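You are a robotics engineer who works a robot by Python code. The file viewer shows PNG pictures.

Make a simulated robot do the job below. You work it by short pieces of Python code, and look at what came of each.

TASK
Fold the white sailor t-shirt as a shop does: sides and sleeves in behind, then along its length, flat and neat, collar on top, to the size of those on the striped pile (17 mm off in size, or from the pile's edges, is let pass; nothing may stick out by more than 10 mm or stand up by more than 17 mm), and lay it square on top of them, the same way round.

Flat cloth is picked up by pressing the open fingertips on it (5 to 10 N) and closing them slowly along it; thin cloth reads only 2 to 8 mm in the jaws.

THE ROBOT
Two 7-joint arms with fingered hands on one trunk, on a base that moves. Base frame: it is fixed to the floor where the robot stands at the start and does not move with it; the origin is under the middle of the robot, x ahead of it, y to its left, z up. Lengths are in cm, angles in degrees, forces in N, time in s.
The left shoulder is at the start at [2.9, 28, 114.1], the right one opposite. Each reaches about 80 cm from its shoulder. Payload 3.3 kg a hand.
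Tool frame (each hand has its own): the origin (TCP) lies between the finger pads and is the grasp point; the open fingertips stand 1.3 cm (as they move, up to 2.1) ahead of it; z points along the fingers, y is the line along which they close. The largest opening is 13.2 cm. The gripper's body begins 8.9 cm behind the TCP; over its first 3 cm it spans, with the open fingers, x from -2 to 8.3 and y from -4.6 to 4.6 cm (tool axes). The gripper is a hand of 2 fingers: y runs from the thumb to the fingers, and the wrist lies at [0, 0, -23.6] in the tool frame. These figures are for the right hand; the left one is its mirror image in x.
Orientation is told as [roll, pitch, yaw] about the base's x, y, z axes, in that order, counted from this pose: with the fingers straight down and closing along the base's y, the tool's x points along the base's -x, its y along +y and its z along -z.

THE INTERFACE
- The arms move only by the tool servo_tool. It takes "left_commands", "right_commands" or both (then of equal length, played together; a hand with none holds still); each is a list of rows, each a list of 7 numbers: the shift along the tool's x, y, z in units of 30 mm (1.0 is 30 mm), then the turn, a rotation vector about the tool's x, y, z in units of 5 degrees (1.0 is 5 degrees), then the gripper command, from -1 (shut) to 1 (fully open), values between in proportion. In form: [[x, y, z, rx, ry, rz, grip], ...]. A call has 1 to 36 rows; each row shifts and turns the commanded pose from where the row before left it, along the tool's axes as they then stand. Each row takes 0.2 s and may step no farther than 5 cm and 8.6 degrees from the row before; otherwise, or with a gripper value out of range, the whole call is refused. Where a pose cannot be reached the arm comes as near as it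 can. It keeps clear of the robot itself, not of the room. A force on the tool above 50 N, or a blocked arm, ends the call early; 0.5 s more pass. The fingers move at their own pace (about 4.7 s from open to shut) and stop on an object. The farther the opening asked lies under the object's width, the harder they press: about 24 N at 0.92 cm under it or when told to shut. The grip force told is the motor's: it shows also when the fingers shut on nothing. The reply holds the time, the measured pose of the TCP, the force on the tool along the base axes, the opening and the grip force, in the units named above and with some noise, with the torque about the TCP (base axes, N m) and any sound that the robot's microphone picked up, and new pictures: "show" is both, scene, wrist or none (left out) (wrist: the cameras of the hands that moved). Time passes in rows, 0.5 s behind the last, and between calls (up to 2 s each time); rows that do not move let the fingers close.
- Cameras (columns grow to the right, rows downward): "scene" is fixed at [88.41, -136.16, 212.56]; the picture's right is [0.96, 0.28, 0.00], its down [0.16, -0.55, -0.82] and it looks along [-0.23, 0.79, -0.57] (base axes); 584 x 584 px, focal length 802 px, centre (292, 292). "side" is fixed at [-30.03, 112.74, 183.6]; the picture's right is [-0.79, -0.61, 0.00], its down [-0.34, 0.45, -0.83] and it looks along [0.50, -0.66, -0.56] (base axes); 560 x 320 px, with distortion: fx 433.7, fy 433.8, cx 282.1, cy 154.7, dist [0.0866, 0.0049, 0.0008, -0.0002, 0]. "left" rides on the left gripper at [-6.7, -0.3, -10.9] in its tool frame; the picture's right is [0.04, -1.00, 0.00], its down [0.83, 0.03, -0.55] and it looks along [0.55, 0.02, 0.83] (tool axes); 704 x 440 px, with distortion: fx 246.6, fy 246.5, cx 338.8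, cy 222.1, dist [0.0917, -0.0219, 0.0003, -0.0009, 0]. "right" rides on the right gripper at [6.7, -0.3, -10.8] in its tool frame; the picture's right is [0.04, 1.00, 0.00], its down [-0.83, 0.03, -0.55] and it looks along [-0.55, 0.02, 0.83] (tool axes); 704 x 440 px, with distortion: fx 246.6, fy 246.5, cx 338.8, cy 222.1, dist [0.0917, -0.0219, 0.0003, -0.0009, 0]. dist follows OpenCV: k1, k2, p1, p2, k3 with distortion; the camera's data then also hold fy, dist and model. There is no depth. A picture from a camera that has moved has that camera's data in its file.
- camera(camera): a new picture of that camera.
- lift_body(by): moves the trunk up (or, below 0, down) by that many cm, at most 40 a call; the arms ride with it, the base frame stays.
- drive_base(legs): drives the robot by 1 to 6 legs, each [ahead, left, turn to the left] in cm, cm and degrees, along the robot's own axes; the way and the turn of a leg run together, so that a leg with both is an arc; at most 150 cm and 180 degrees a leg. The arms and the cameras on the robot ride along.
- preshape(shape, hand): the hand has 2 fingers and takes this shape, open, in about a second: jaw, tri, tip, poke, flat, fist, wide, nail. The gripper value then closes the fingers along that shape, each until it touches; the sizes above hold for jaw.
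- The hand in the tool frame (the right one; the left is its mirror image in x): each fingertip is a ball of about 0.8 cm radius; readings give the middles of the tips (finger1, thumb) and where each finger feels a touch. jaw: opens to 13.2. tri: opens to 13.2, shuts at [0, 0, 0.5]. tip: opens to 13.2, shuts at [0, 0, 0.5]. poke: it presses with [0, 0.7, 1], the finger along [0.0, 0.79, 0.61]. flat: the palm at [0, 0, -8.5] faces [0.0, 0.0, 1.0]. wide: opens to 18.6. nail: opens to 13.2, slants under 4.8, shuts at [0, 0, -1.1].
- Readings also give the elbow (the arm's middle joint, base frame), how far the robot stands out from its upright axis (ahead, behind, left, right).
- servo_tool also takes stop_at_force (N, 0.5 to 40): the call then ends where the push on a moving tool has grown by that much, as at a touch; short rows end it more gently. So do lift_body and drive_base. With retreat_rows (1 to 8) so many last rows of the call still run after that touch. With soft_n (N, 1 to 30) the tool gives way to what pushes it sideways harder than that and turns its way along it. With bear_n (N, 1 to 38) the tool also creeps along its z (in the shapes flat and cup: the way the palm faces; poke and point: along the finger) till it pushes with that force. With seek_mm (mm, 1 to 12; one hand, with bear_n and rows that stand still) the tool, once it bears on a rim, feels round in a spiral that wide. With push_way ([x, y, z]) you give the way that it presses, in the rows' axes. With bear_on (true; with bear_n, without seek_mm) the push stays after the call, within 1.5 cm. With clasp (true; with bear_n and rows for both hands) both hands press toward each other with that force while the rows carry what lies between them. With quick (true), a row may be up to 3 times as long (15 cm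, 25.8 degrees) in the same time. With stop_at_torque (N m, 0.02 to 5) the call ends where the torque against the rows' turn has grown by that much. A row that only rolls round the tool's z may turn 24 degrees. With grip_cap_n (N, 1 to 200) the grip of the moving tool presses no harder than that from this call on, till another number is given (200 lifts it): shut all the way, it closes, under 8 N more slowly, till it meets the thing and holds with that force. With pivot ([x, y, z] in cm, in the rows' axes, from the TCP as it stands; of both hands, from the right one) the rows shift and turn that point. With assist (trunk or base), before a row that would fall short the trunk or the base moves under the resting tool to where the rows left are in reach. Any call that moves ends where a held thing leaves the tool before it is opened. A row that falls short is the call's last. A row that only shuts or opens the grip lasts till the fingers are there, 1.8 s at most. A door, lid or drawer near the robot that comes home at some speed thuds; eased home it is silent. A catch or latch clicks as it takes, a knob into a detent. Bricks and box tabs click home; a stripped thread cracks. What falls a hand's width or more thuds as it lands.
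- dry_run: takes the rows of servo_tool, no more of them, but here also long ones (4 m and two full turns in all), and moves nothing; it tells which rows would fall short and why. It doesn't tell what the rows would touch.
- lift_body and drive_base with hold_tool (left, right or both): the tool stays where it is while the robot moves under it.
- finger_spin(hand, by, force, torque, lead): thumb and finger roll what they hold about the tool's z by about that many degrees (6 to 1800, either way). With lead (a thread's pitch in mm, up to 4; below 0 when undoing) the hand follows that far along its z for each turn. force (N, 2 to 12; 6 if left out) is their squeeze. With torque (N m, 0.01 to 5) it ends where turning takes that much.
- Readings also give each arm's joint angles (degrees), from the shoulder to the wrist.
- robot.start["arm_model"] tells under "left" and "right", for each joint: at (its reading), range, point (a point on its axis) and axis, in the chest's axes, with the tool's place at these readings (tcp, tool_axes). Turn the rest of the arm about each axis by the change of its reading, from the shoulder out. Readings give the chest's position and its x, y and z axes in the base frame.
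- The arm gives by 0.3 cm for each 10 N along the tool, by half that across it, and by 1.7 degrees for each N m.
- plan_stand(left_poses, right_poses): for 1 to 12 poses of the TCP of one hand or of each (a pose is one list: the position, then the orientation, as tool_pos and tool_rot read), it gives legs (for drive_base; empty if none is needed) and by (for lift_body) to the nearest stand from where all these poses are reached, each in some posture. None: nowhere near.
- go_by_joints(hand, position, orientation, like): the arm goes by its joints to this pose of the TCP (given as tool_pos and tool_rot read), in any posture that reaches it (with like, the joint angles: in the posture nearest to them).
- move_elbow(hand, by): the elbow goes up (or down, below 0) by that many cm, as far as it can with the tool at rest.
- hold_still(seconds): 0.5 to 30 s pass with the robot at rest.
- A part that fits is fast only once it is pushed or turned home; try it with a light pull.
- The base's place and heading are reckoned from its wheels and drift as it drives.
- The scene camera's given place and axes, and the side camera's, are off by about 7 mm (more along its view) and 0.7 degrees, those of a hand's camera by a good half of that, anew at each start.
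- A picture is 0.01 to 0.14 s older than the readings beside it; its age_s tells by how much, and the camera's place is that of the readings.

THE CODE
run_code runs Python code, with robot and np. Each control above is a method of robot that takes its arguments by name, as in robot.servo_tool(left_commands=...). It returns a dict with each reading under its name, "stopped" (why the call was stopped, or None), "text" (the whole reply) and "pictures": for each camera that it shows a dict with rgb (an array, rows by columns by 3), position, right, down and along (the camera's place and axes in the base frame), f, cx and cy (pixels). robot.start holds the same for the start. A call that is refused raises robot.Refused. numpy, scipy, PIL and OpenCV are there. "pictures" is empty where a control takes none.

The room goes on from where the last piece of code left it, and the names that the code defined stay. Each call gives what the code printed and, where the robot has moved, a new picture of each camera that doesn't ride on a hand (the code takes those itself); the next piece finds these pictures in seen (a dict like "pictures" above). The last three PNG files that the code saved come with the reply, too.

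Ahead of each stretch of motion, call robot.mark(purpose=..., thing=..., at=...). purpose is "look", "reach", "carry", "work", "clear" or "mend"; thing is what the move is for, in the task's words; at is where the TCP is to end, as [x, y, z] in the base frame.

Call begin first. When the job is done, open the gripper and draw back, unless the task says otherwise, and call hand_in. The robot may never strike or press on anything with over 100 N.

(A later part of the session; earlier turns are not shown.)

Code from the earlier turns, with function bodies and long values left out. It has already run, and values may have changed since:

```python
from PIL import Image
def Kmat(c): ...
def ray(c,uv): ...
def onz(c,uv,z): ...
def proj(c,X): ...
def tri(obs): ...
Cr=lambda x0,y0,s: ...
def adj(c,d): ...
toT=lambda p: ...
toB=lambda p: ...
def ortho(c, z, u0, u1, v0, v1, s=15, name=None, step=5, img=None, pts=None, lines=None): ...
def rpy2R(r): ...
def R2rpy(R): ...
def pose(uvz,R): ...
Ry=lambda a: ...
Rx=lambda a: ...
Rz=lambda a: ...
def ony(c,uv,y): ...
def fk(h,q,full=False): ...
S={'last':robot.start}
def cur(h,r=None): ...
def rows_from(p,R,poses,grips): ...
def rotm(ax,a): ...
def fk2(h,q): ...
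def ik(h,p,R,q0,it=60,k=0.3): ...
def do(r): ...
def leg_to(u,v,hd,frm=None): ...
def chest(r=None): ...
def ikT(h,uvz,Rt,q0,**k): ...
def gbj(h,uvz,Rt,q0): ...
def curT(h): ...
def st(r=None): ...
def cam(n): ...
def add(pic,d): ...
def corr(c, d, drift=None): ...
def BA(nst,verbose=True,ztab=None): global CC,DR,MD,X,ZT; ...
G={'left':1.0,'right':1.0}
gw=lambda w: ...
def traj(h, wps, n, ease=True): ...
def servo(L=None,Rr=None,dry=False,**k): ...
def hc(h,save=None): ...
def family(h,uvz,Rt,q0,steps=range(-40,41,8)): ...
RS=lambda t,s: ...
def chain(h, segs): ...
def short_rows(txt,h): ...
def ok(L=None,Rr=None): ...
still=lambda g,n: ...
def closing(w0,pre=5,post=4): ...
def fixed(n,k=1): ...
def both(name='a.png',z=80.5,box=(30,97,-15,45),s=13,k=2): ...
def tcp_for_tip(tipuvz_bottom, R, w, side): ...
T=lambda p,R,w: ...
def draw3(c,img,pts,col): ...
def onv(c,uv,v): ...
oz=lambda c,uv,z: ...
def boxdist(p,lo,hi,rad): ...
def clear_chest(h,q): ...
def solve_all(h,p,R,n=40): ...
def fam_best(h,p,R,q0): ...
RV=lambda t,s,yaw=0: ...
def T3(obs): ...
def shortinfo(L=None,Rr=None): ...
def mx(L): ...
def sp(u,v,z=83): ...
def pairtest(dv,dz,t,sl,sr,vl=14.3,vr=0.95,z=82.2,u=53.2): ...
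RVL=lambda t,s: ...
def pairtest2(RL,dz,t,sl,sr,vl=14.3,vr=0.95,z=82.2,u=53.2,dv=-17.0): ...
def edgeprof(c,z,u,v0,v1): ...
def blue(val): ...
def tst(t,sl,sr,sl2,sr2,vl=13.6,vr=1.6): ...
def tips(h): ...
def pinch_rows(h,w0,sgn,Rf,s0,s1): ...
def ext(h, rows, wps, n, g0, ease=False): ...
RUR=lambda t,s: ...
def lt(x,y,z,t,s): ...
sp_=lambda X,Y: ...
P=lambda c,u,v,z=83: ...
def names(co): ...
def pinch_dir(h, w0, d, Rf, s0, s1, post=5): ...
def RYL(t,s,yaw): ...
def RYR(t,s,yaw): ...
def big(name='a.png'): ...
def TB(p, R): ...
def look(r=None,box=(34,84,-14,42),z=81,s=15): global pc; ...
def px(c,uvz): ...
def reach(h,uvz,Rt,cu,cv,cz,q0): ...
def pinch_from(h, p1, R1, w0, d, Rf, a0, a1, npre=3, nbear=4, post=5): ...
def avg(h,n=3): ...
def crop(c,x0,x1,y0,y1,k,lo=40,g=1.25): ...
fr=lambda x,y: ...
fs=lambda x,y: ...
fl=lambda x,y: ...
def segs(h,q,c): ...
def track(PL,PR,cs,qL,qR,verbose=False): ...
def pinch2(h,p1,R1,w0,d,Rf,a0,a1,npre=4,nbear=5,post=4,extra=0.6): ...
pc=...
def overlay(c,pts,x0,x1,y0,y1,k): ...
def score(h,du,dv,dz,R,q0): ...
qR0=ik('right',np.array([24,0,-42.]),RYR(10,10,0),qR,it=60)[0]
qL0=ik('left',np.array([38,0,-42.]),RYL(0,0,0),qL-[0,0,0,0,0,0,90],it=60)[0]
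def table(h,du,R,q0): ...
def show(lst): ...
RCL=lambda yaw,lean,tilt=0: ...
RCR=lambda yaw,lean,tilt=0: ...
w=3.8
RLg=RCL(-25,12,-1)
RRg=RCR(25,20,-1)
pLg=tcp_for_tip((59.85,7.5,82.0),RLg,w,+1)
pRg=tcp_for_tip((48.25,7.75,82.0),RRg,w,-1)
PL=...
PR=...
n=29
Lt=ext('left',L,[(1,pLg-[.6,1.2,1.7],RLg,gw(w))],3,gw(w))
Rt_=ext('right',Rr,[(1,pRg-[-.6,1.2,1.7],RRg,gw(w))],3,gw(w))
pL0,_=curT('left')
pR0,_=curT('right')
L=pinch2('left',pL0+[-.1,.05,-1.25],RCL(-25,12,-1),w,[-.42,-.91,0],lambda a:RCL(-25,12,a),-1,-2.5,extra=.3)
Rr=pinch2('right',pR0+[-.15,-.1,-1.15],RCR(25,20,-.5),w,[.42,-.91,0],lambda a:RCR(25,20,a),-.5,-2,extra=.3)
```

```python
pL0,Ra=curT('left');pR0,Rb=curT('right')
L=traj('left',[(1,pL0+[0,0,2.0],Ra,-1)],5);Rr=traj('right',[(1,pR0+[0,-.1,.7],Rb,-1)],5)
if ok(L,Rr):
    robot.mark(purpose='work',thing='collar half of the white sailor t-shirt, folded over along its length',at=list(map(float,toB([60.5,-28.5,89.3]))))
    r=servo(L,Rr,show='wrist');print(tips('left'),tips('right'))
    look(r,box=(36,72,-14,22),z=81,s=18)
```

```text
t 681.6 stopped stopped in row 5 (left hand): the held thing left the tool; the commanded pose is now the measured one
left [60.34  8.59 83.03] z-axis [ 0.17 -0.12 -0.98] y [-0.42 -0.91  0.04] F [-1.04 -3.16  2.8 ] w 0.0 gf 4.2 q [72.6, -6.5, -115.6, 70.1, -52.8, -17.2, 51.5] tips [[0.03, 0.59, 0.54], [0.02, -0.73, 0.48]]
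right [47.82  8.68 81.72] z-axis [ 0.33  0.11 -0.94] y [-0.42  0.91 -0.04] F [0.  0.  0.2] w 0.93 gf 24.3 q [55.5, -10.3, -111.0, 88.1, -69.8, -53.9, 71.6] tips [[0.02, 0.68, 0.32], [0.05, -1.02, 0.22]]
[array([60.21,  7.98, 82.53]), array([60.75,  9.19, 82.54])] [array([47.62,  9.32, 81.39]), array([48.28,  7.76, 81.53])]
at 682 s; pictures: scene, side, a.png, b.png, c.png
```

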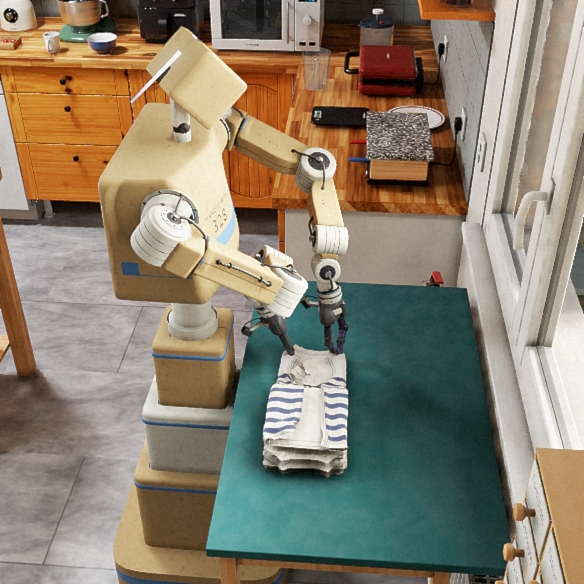

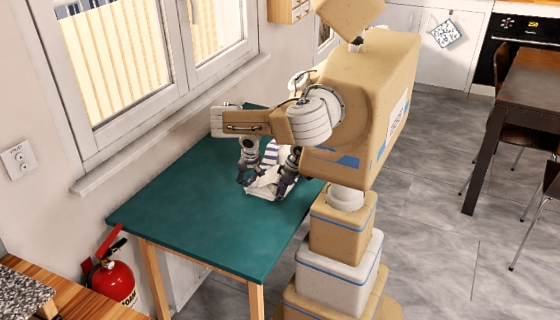

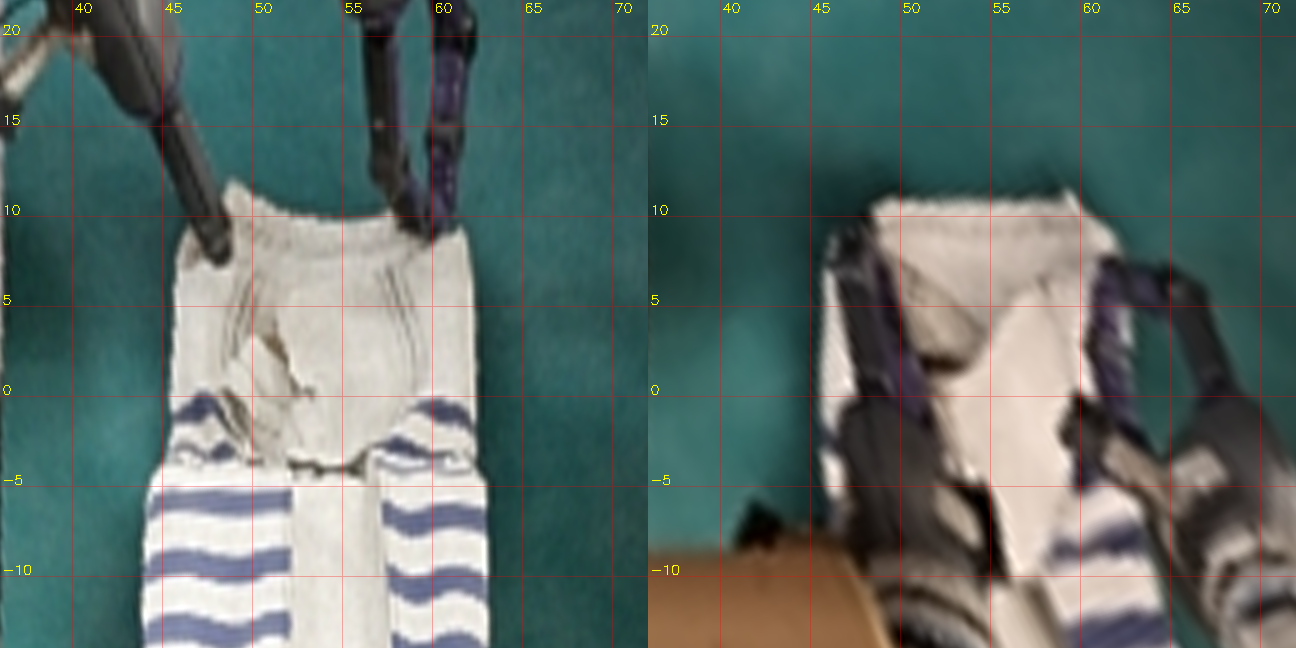

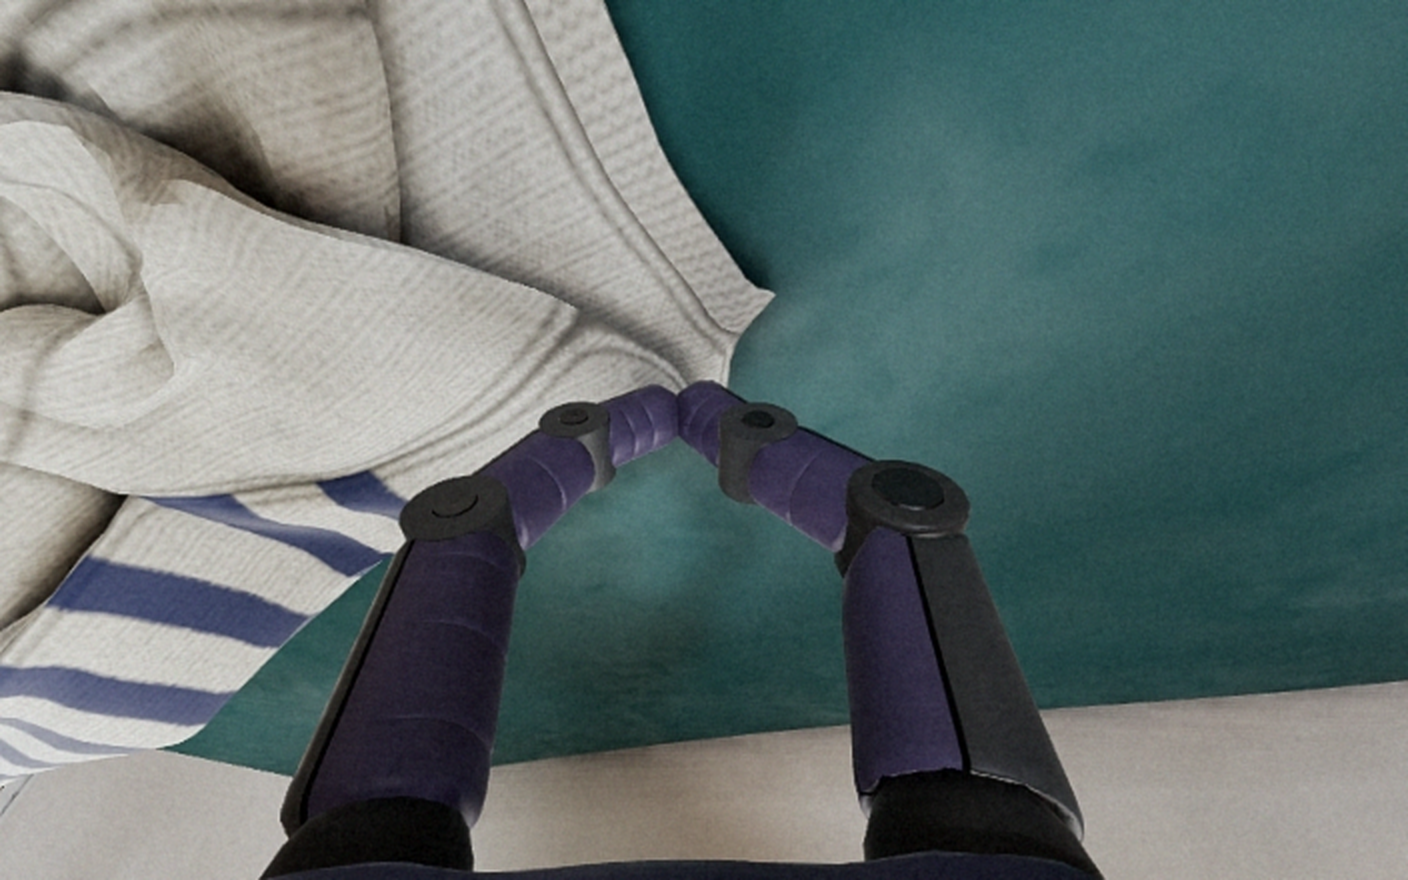

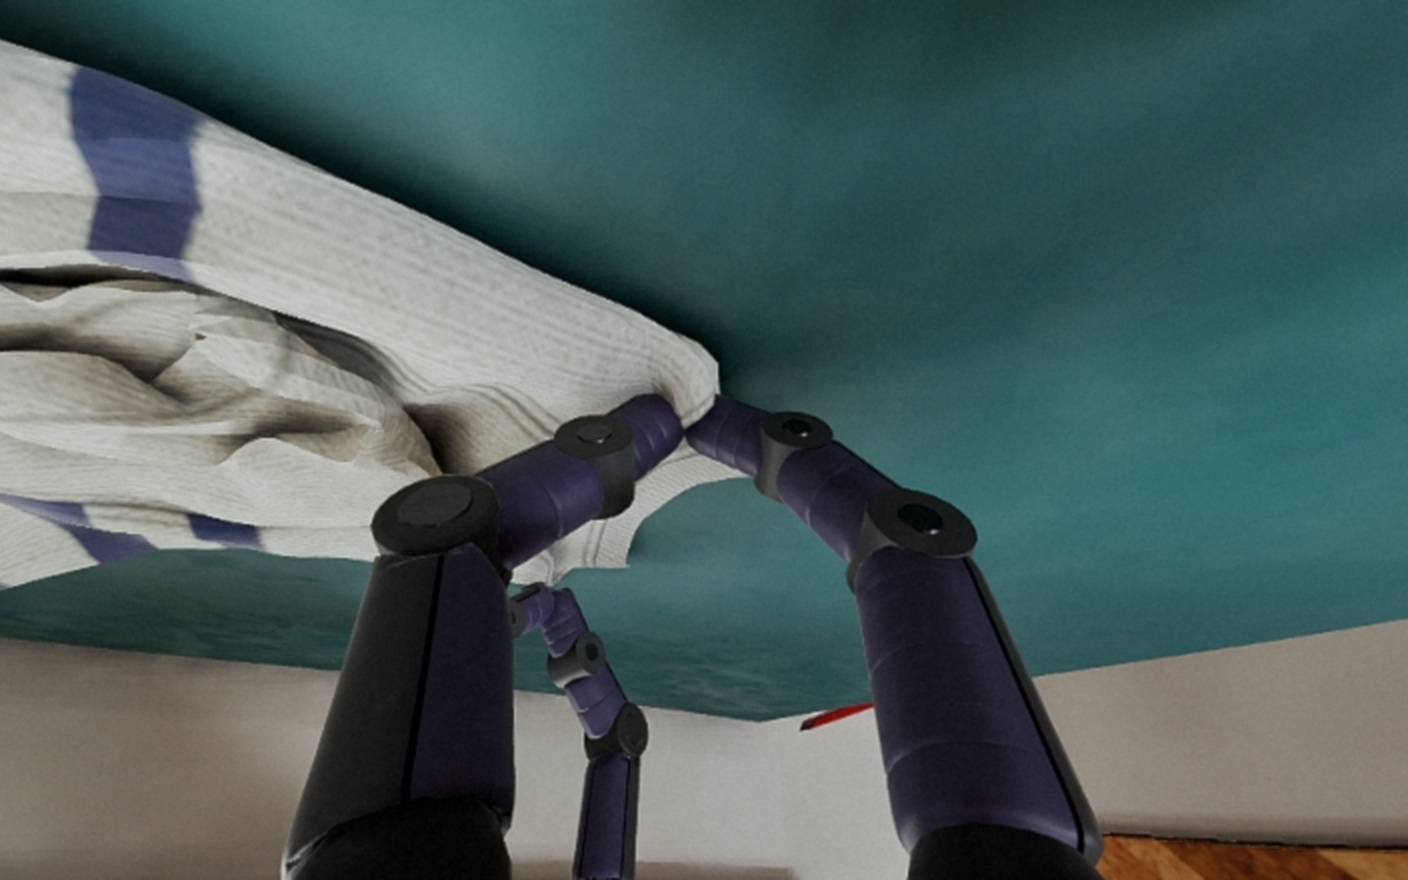

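```python
G['left']=-1
w=4.6
RLg=RCL(-25,12,0)
pLg=tcp_for_tip((59.65,6.5,81.9),RLg,w,+1)
L=traj('left',[(.7,pLg+[0,0,.7],RLg,gw(w)),(1,pLg,RLg,gw(w))],10)
for x in L:x[6]=gw(w)
Lt=ext('left',L,[(1,pLg-[.8,1.6,1.7],RLg,gw(w))],3,gw(w))
if ok(Lt):
    robot.mark(purpose='mend',thing='far shoulder of the white sailor t-shirt, gripped anew',at=list(map(float,toB(pLg-[.7,1.5,1.7]))))
    r=servo(L,None);print(tips('left'))
    pL0,_=curT('left')
    L=pinch2('left',pL0+[-.1,.05,-1.15],RLg,w,[-.42,-.91,0],lambda a:RCL(-25,12,a),0,-.3,npre=3,nbear=6,post=3,extra=.3)
    print(len(L))
    if ok(L):
        t0=S['last']['t']
        r=servo(L,None,bear_n=11.5,show='wrist')
        print(r['t']-t0,tips('left'),tips('right'))
        look(r,box=(36,72,-14,22),z=81,s=18)
```

```text
t 683.8 stopped None
left [60.92  9.4  83.23] z-axis [ 0.19 -0.09 -0.98] y [-0.42 -0.91 -0.  ] F [-1.74 -2.61  2.9 ] w 4.53 gf 0.0 q [73.1, -7.3, -115.9, 69.5, -54.8, -18.0, 52.0] tips [[-0.01, 3.1, 0.63], [-0.08, -3.07, 0.52]]
right [47.82  8.69 81.71] z-axis [ 0.33  0.11 -0.94] y [-0.42  0.91 -0.04] F [-0.08  0.12  0.  ] w 0.9 gf 24.2 q [55.5, -10.3, -111.0, 88.1, -69.8, -53.9, 71.6] tips [[0.02, 0.68, 0.32], [0.05, -1.02, 0.22]]
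[array([59.73,  6.54, 82.6 ]), array([62.25, 12.18, 82.72])]
32
t 690.8 stopped None
left [60.25  7.67 81.28] z-axis [ 0.19 -0.09 -0.98] y [-0.42 -0.91  0.  ] F [-1.33  0.47 12.5 ] w 1.26 gf 23.8 q [69.3, -11.2, -116.8, 62.4, -52.9, -17.8, 49.6] tips [[0.06, 0.56, 0.09], [0.0, -1.02, 0.27]]
right [47.8   8.7  81.73] z-axis [ 0.33  0.11 -0.94] y [-0.42  0.91 -0.04] F [0.43 0.12 0.  ] w 0.87 gf 24.5 q [55.5, -10.3, -111.0, 88.1, -69.7, -53.9, 71.5] tips [[0.02, 0.68, 0.32], [0.05, -1.02, 0.22]]
left_mean force [-0.68, -0.36, 11.41]
left_touch [None, [-0.53, -1.09, 1.16]]
right_mean force [0.27, -0.02, -0.16]
7.0 [array([60.09,  7.13, 81.21]), array([60.73,  8.57, 81.01])] [array([47.6 ,  9.35, 81.4 ]), array([48.26,  7.78, 81.54])]
at 691 s; pictures: scene, side, a.png, b.png, c.png
```

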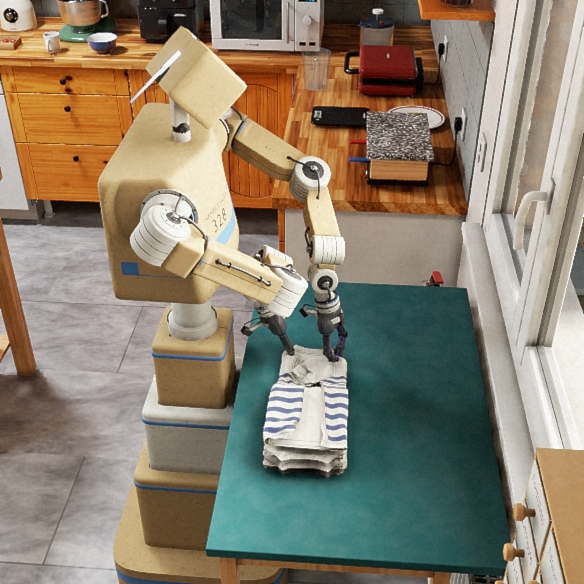

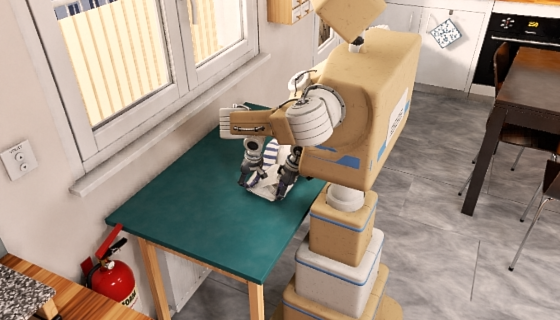

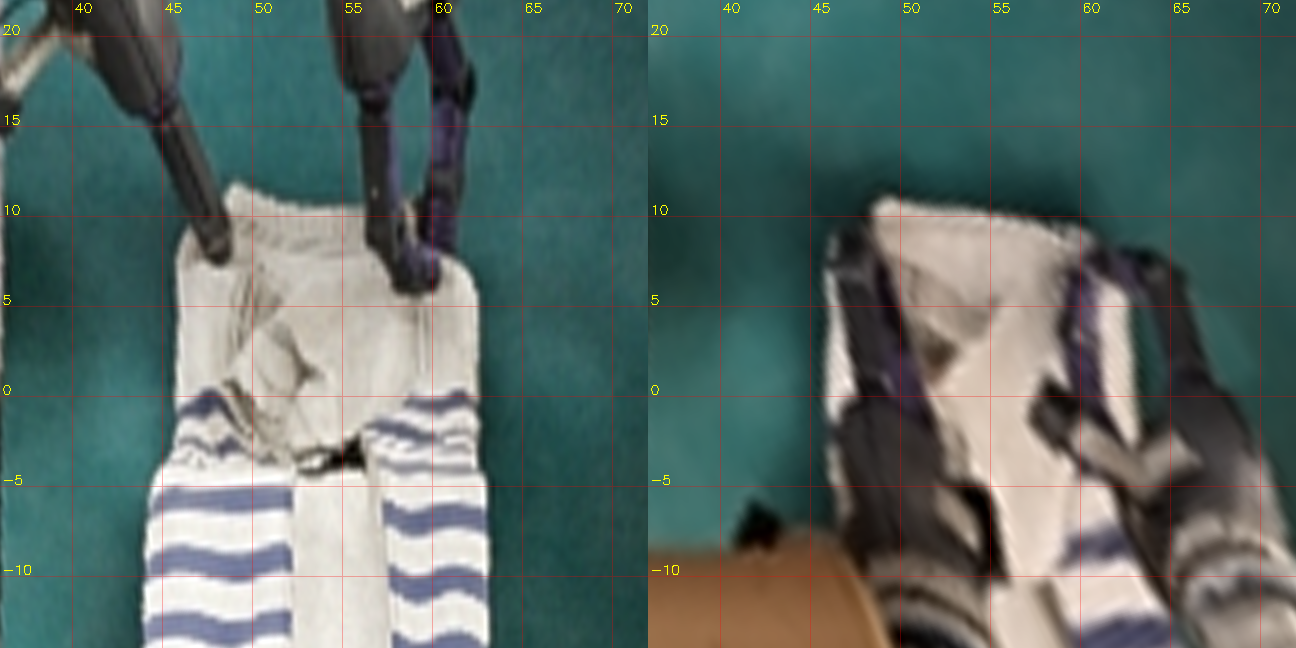

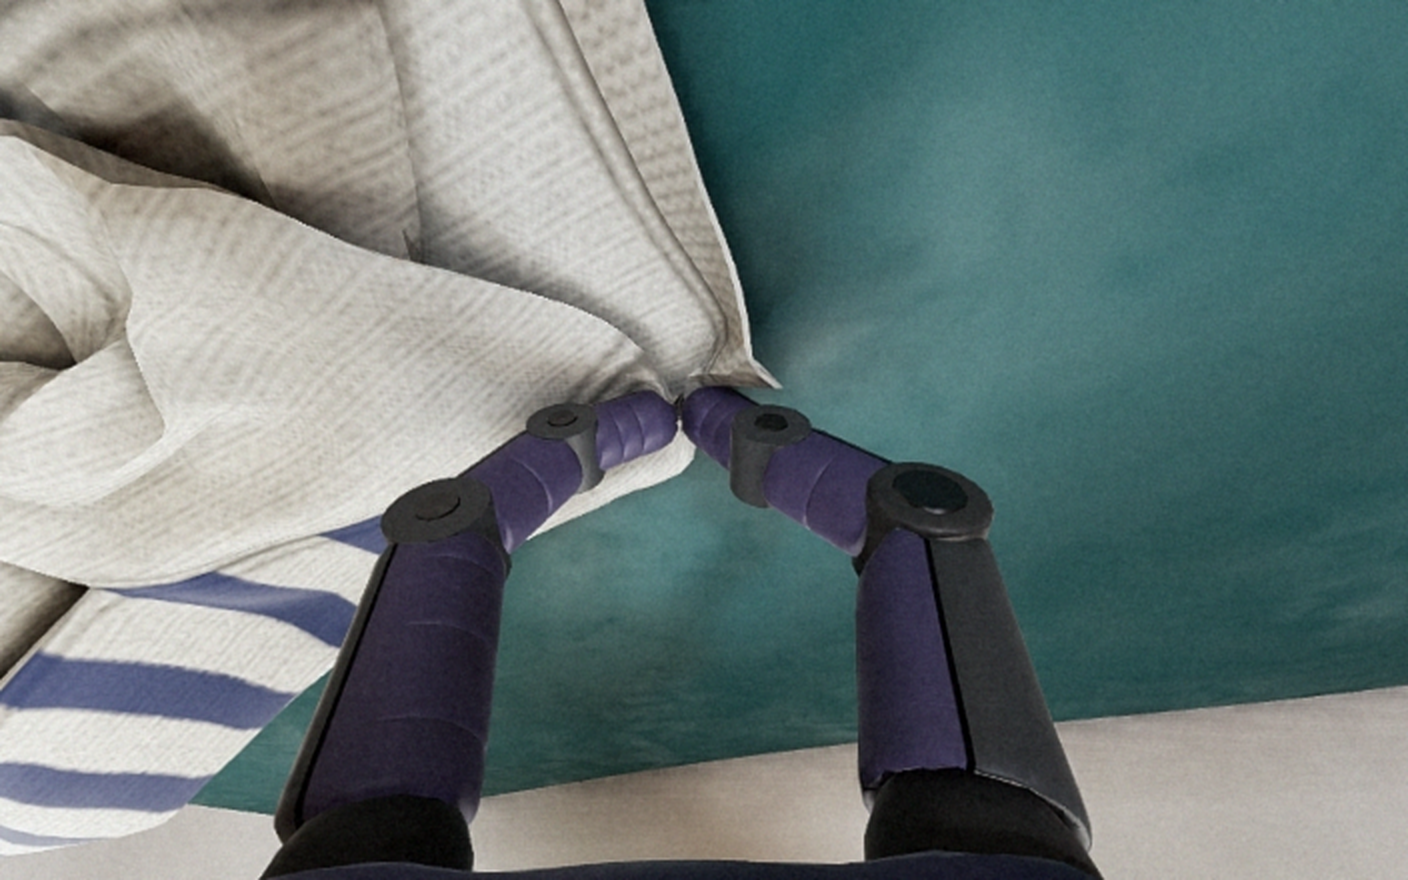

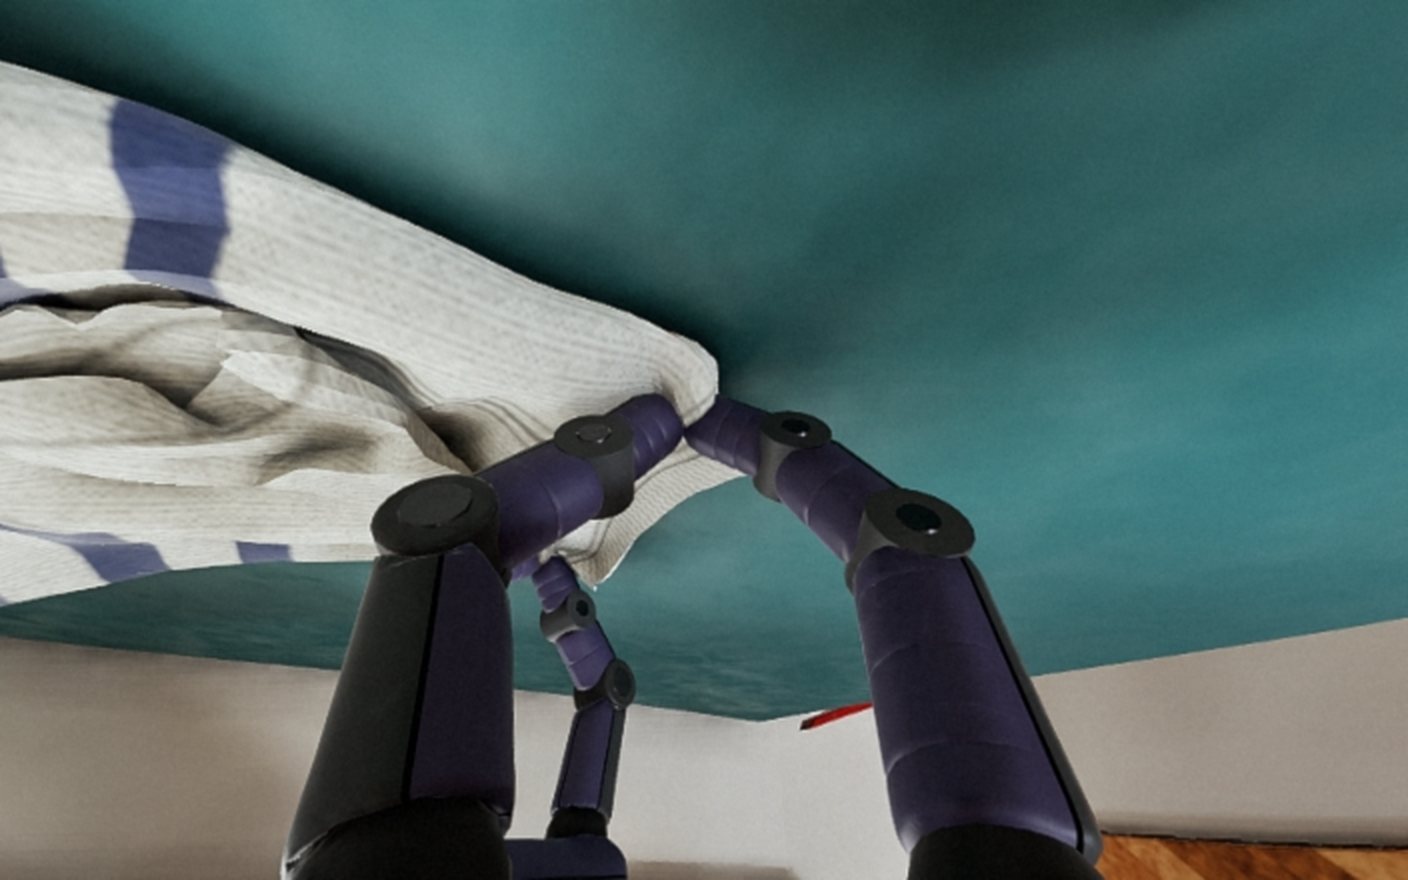

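```python
n=32
L=traj('left',[(.12,[60.3,7.5,82.8],RCL(-25,12,-1),-1),(.3,[60.3,6.8,86.6],RYL(7,-10,-20),-1),(.62,[60.4,4.0,93.4],RYL(2,-19,-11),-1),(1,[60.5,1.0,100.0],RYL(-2,-27,0),-1)],n)
Rr=traj('right',[(.12,[47.8,8.5,83.0],RCR(25,20,-1),-1),(.3,[47.8,7.8,86.8],RYR(16,8,20),-1),(.62,[47.8,4.8,93.9],RYR(12,11,11),-1),(1,[47.9,1.6,100.8],RYR(8,12,0),-1)],n)
print(mx(L),mx(Rr))
if ok(L,Rr):
    robot.mark(purpose='work',thing='collar half of the white sailor t-shirt, folded over along its length',at=list(map(float,toB([60.5,-28.5,89.3]))))
    r=servo(L,Rr,show='both');look(r,box=(36,76,-38,20),z=87,s=13)
    Image.fromarray(np.hstack([crop(pc['scene'],230,400,280,490,4),crop(pc['side'],200,350,100,240,6)])).save('a.png')
```

```text
(1.19, 2.24) (1.25, 1.95)
t 697.8 stopped None
left [60.54  0.9  99.68] z-axis [-0.04 -0.45 -0.89] y [-0.   -0.89  0.45] F [-0.18 -3.43  1.2 ] w 0.51 gf 10.4 q [81.3, 1.1, -89.1, 77.2, -63.2, 0.5, 73.1] tips [[-0.01, 0.74, 0.33], [0.0, -0.93, 0.39]]
right [ 47.92   1.51 100.79] z-axis [ 0.14  0.21 -0.97] y [0.   0.98 0.21] F [-0.06 -0.29 -0.7 ] w 0.87 gf 24.1 q [100.2, 5.0, -105.6, 133.4, -67.8, -16.5, 126.8] tips [[0.03, 0.53, 0.3], [0.05, -1.02, 0.22]]
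at 698 s; pictures: scene, side, b.png, c.png, a.png
```

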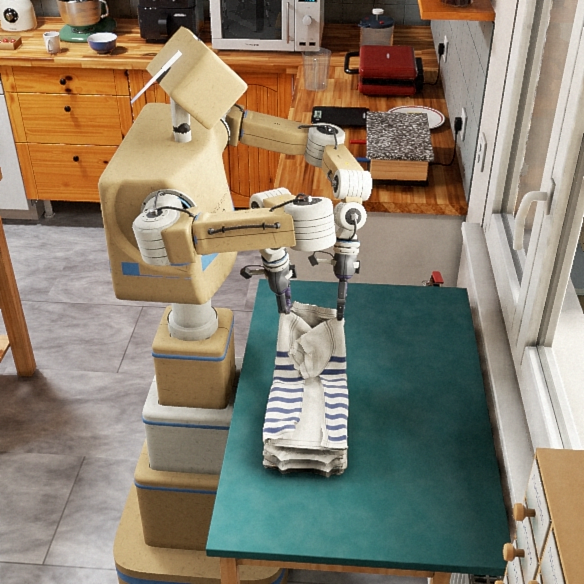

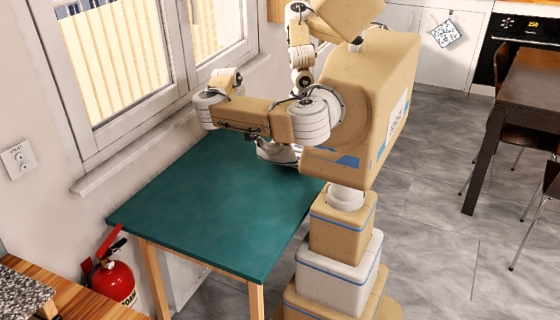

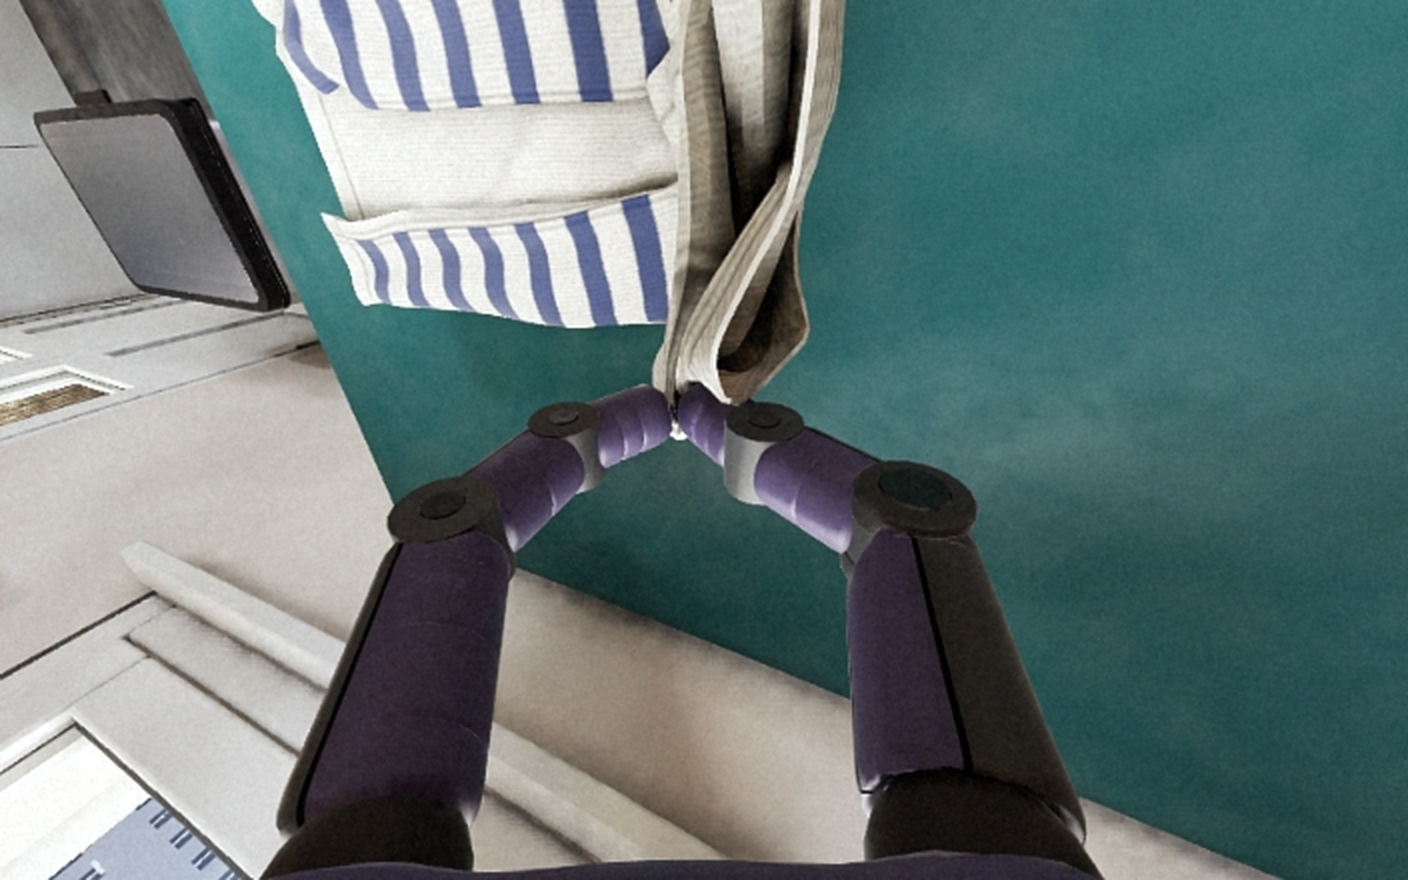

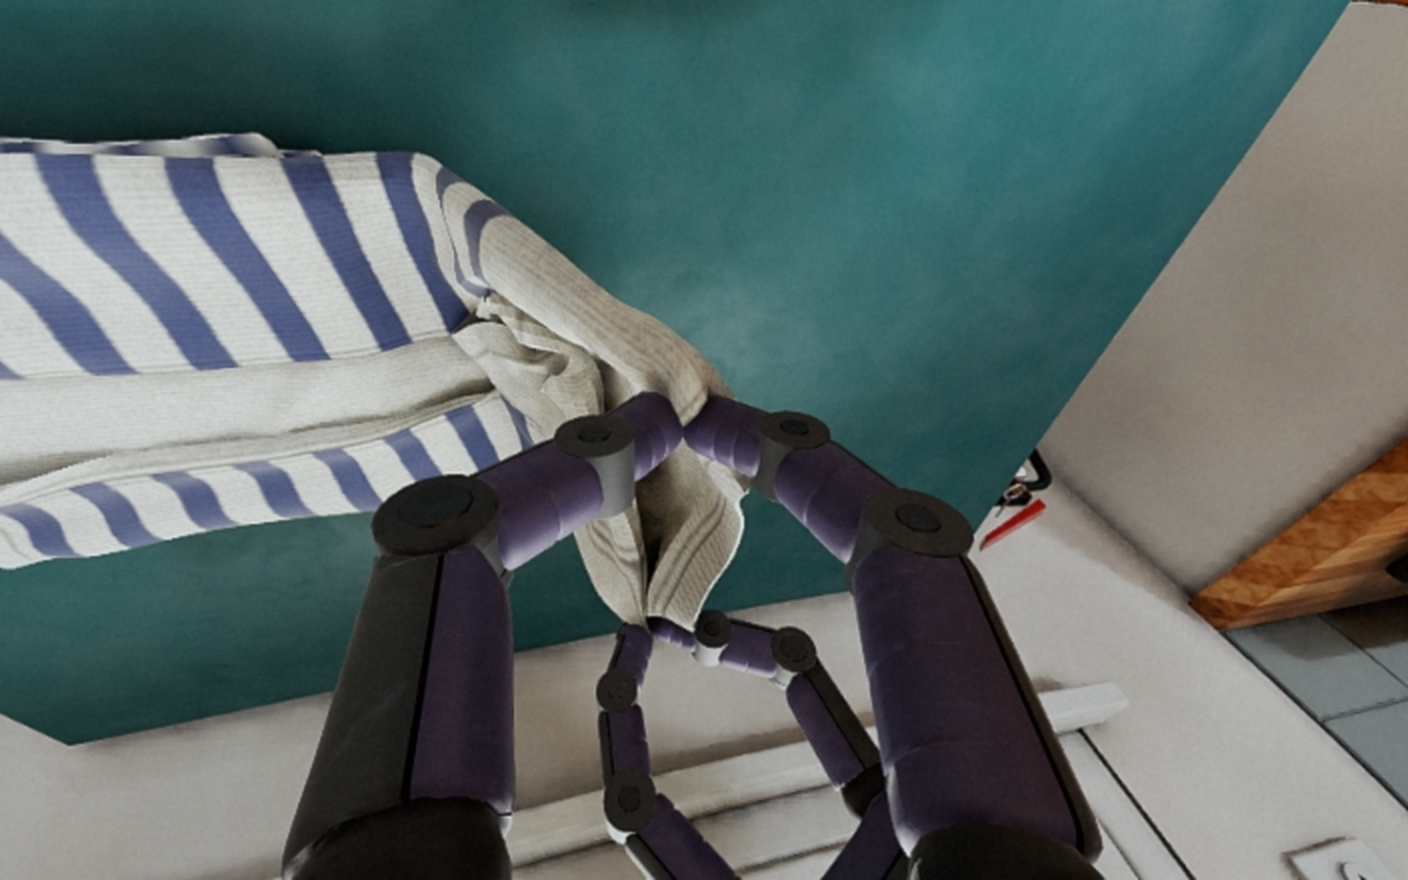

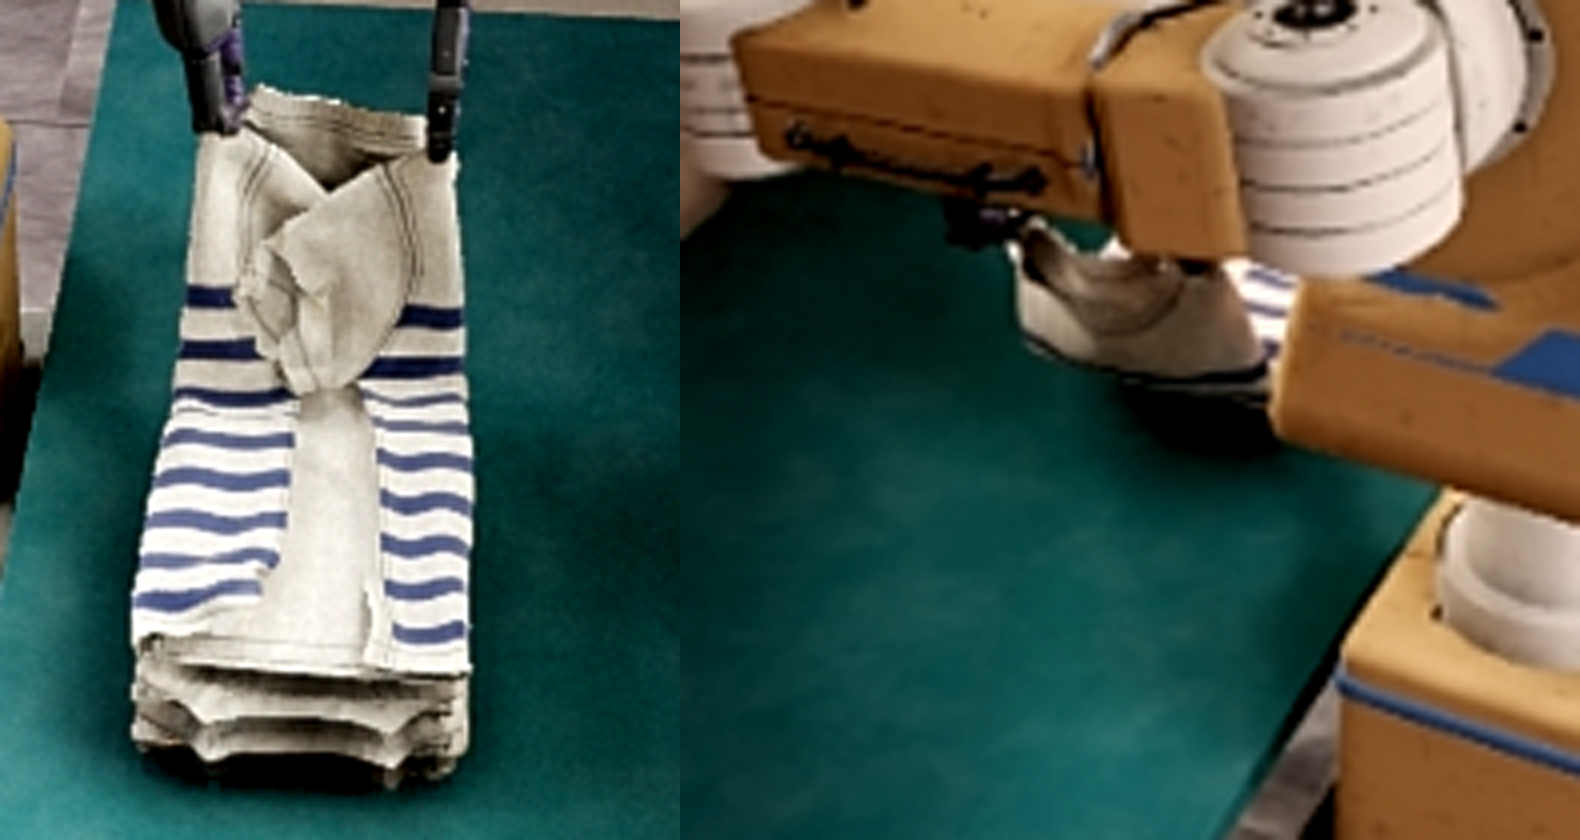

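```python
r=do(robot.drive_base(legs=[leg_to(23.0,-18.6,0)],stop_at_force=15));st();print(toT(r['chest position']),r['robot x, y, heading'])
look(None,box=(36,76,-36,30),z=81,s=13)
Image.fromarray(np.hstack([crop(pc['scene'],230,400,290,500,4),crop(pc['side'],220,370,80,220,6)])).save('a.png')
```

```text
t 703.5 stopped None
left [ 60.59 -24.38  99.66] z-axis [-0.04 -0.45 -0.89] y [ 0.   -0.89  0.45] F [-0.47 -0.31 -0.3 ] w 0.51 gf 11.0 q [81.3, 1.2, -89.1, 77.2, -63.2, 0.5, 73.1] tips [[-0.01, 0.74, 0.33], [0.0, -0.93, 0.39]]
right [ 47.99 -23.78 100.85] z-axis [ 0.14  0.21 -0.97] y [-0.    0.98  0.21] F [ 0.29 -0.06  0.  ] w 0.87 gf 23.9 q [100.3, 4.9, -105.5, 133.3, -67.8, -16.3, 126.7] tips [[0.03, 0.53, 0.3], [0.05, -1.02, 0.22]]
[ 23.51 -17.95 132.56] [25.7, -13.11, 11.7]
at 704 s; pictures: scene, side, b.png, c.png, a.png
```

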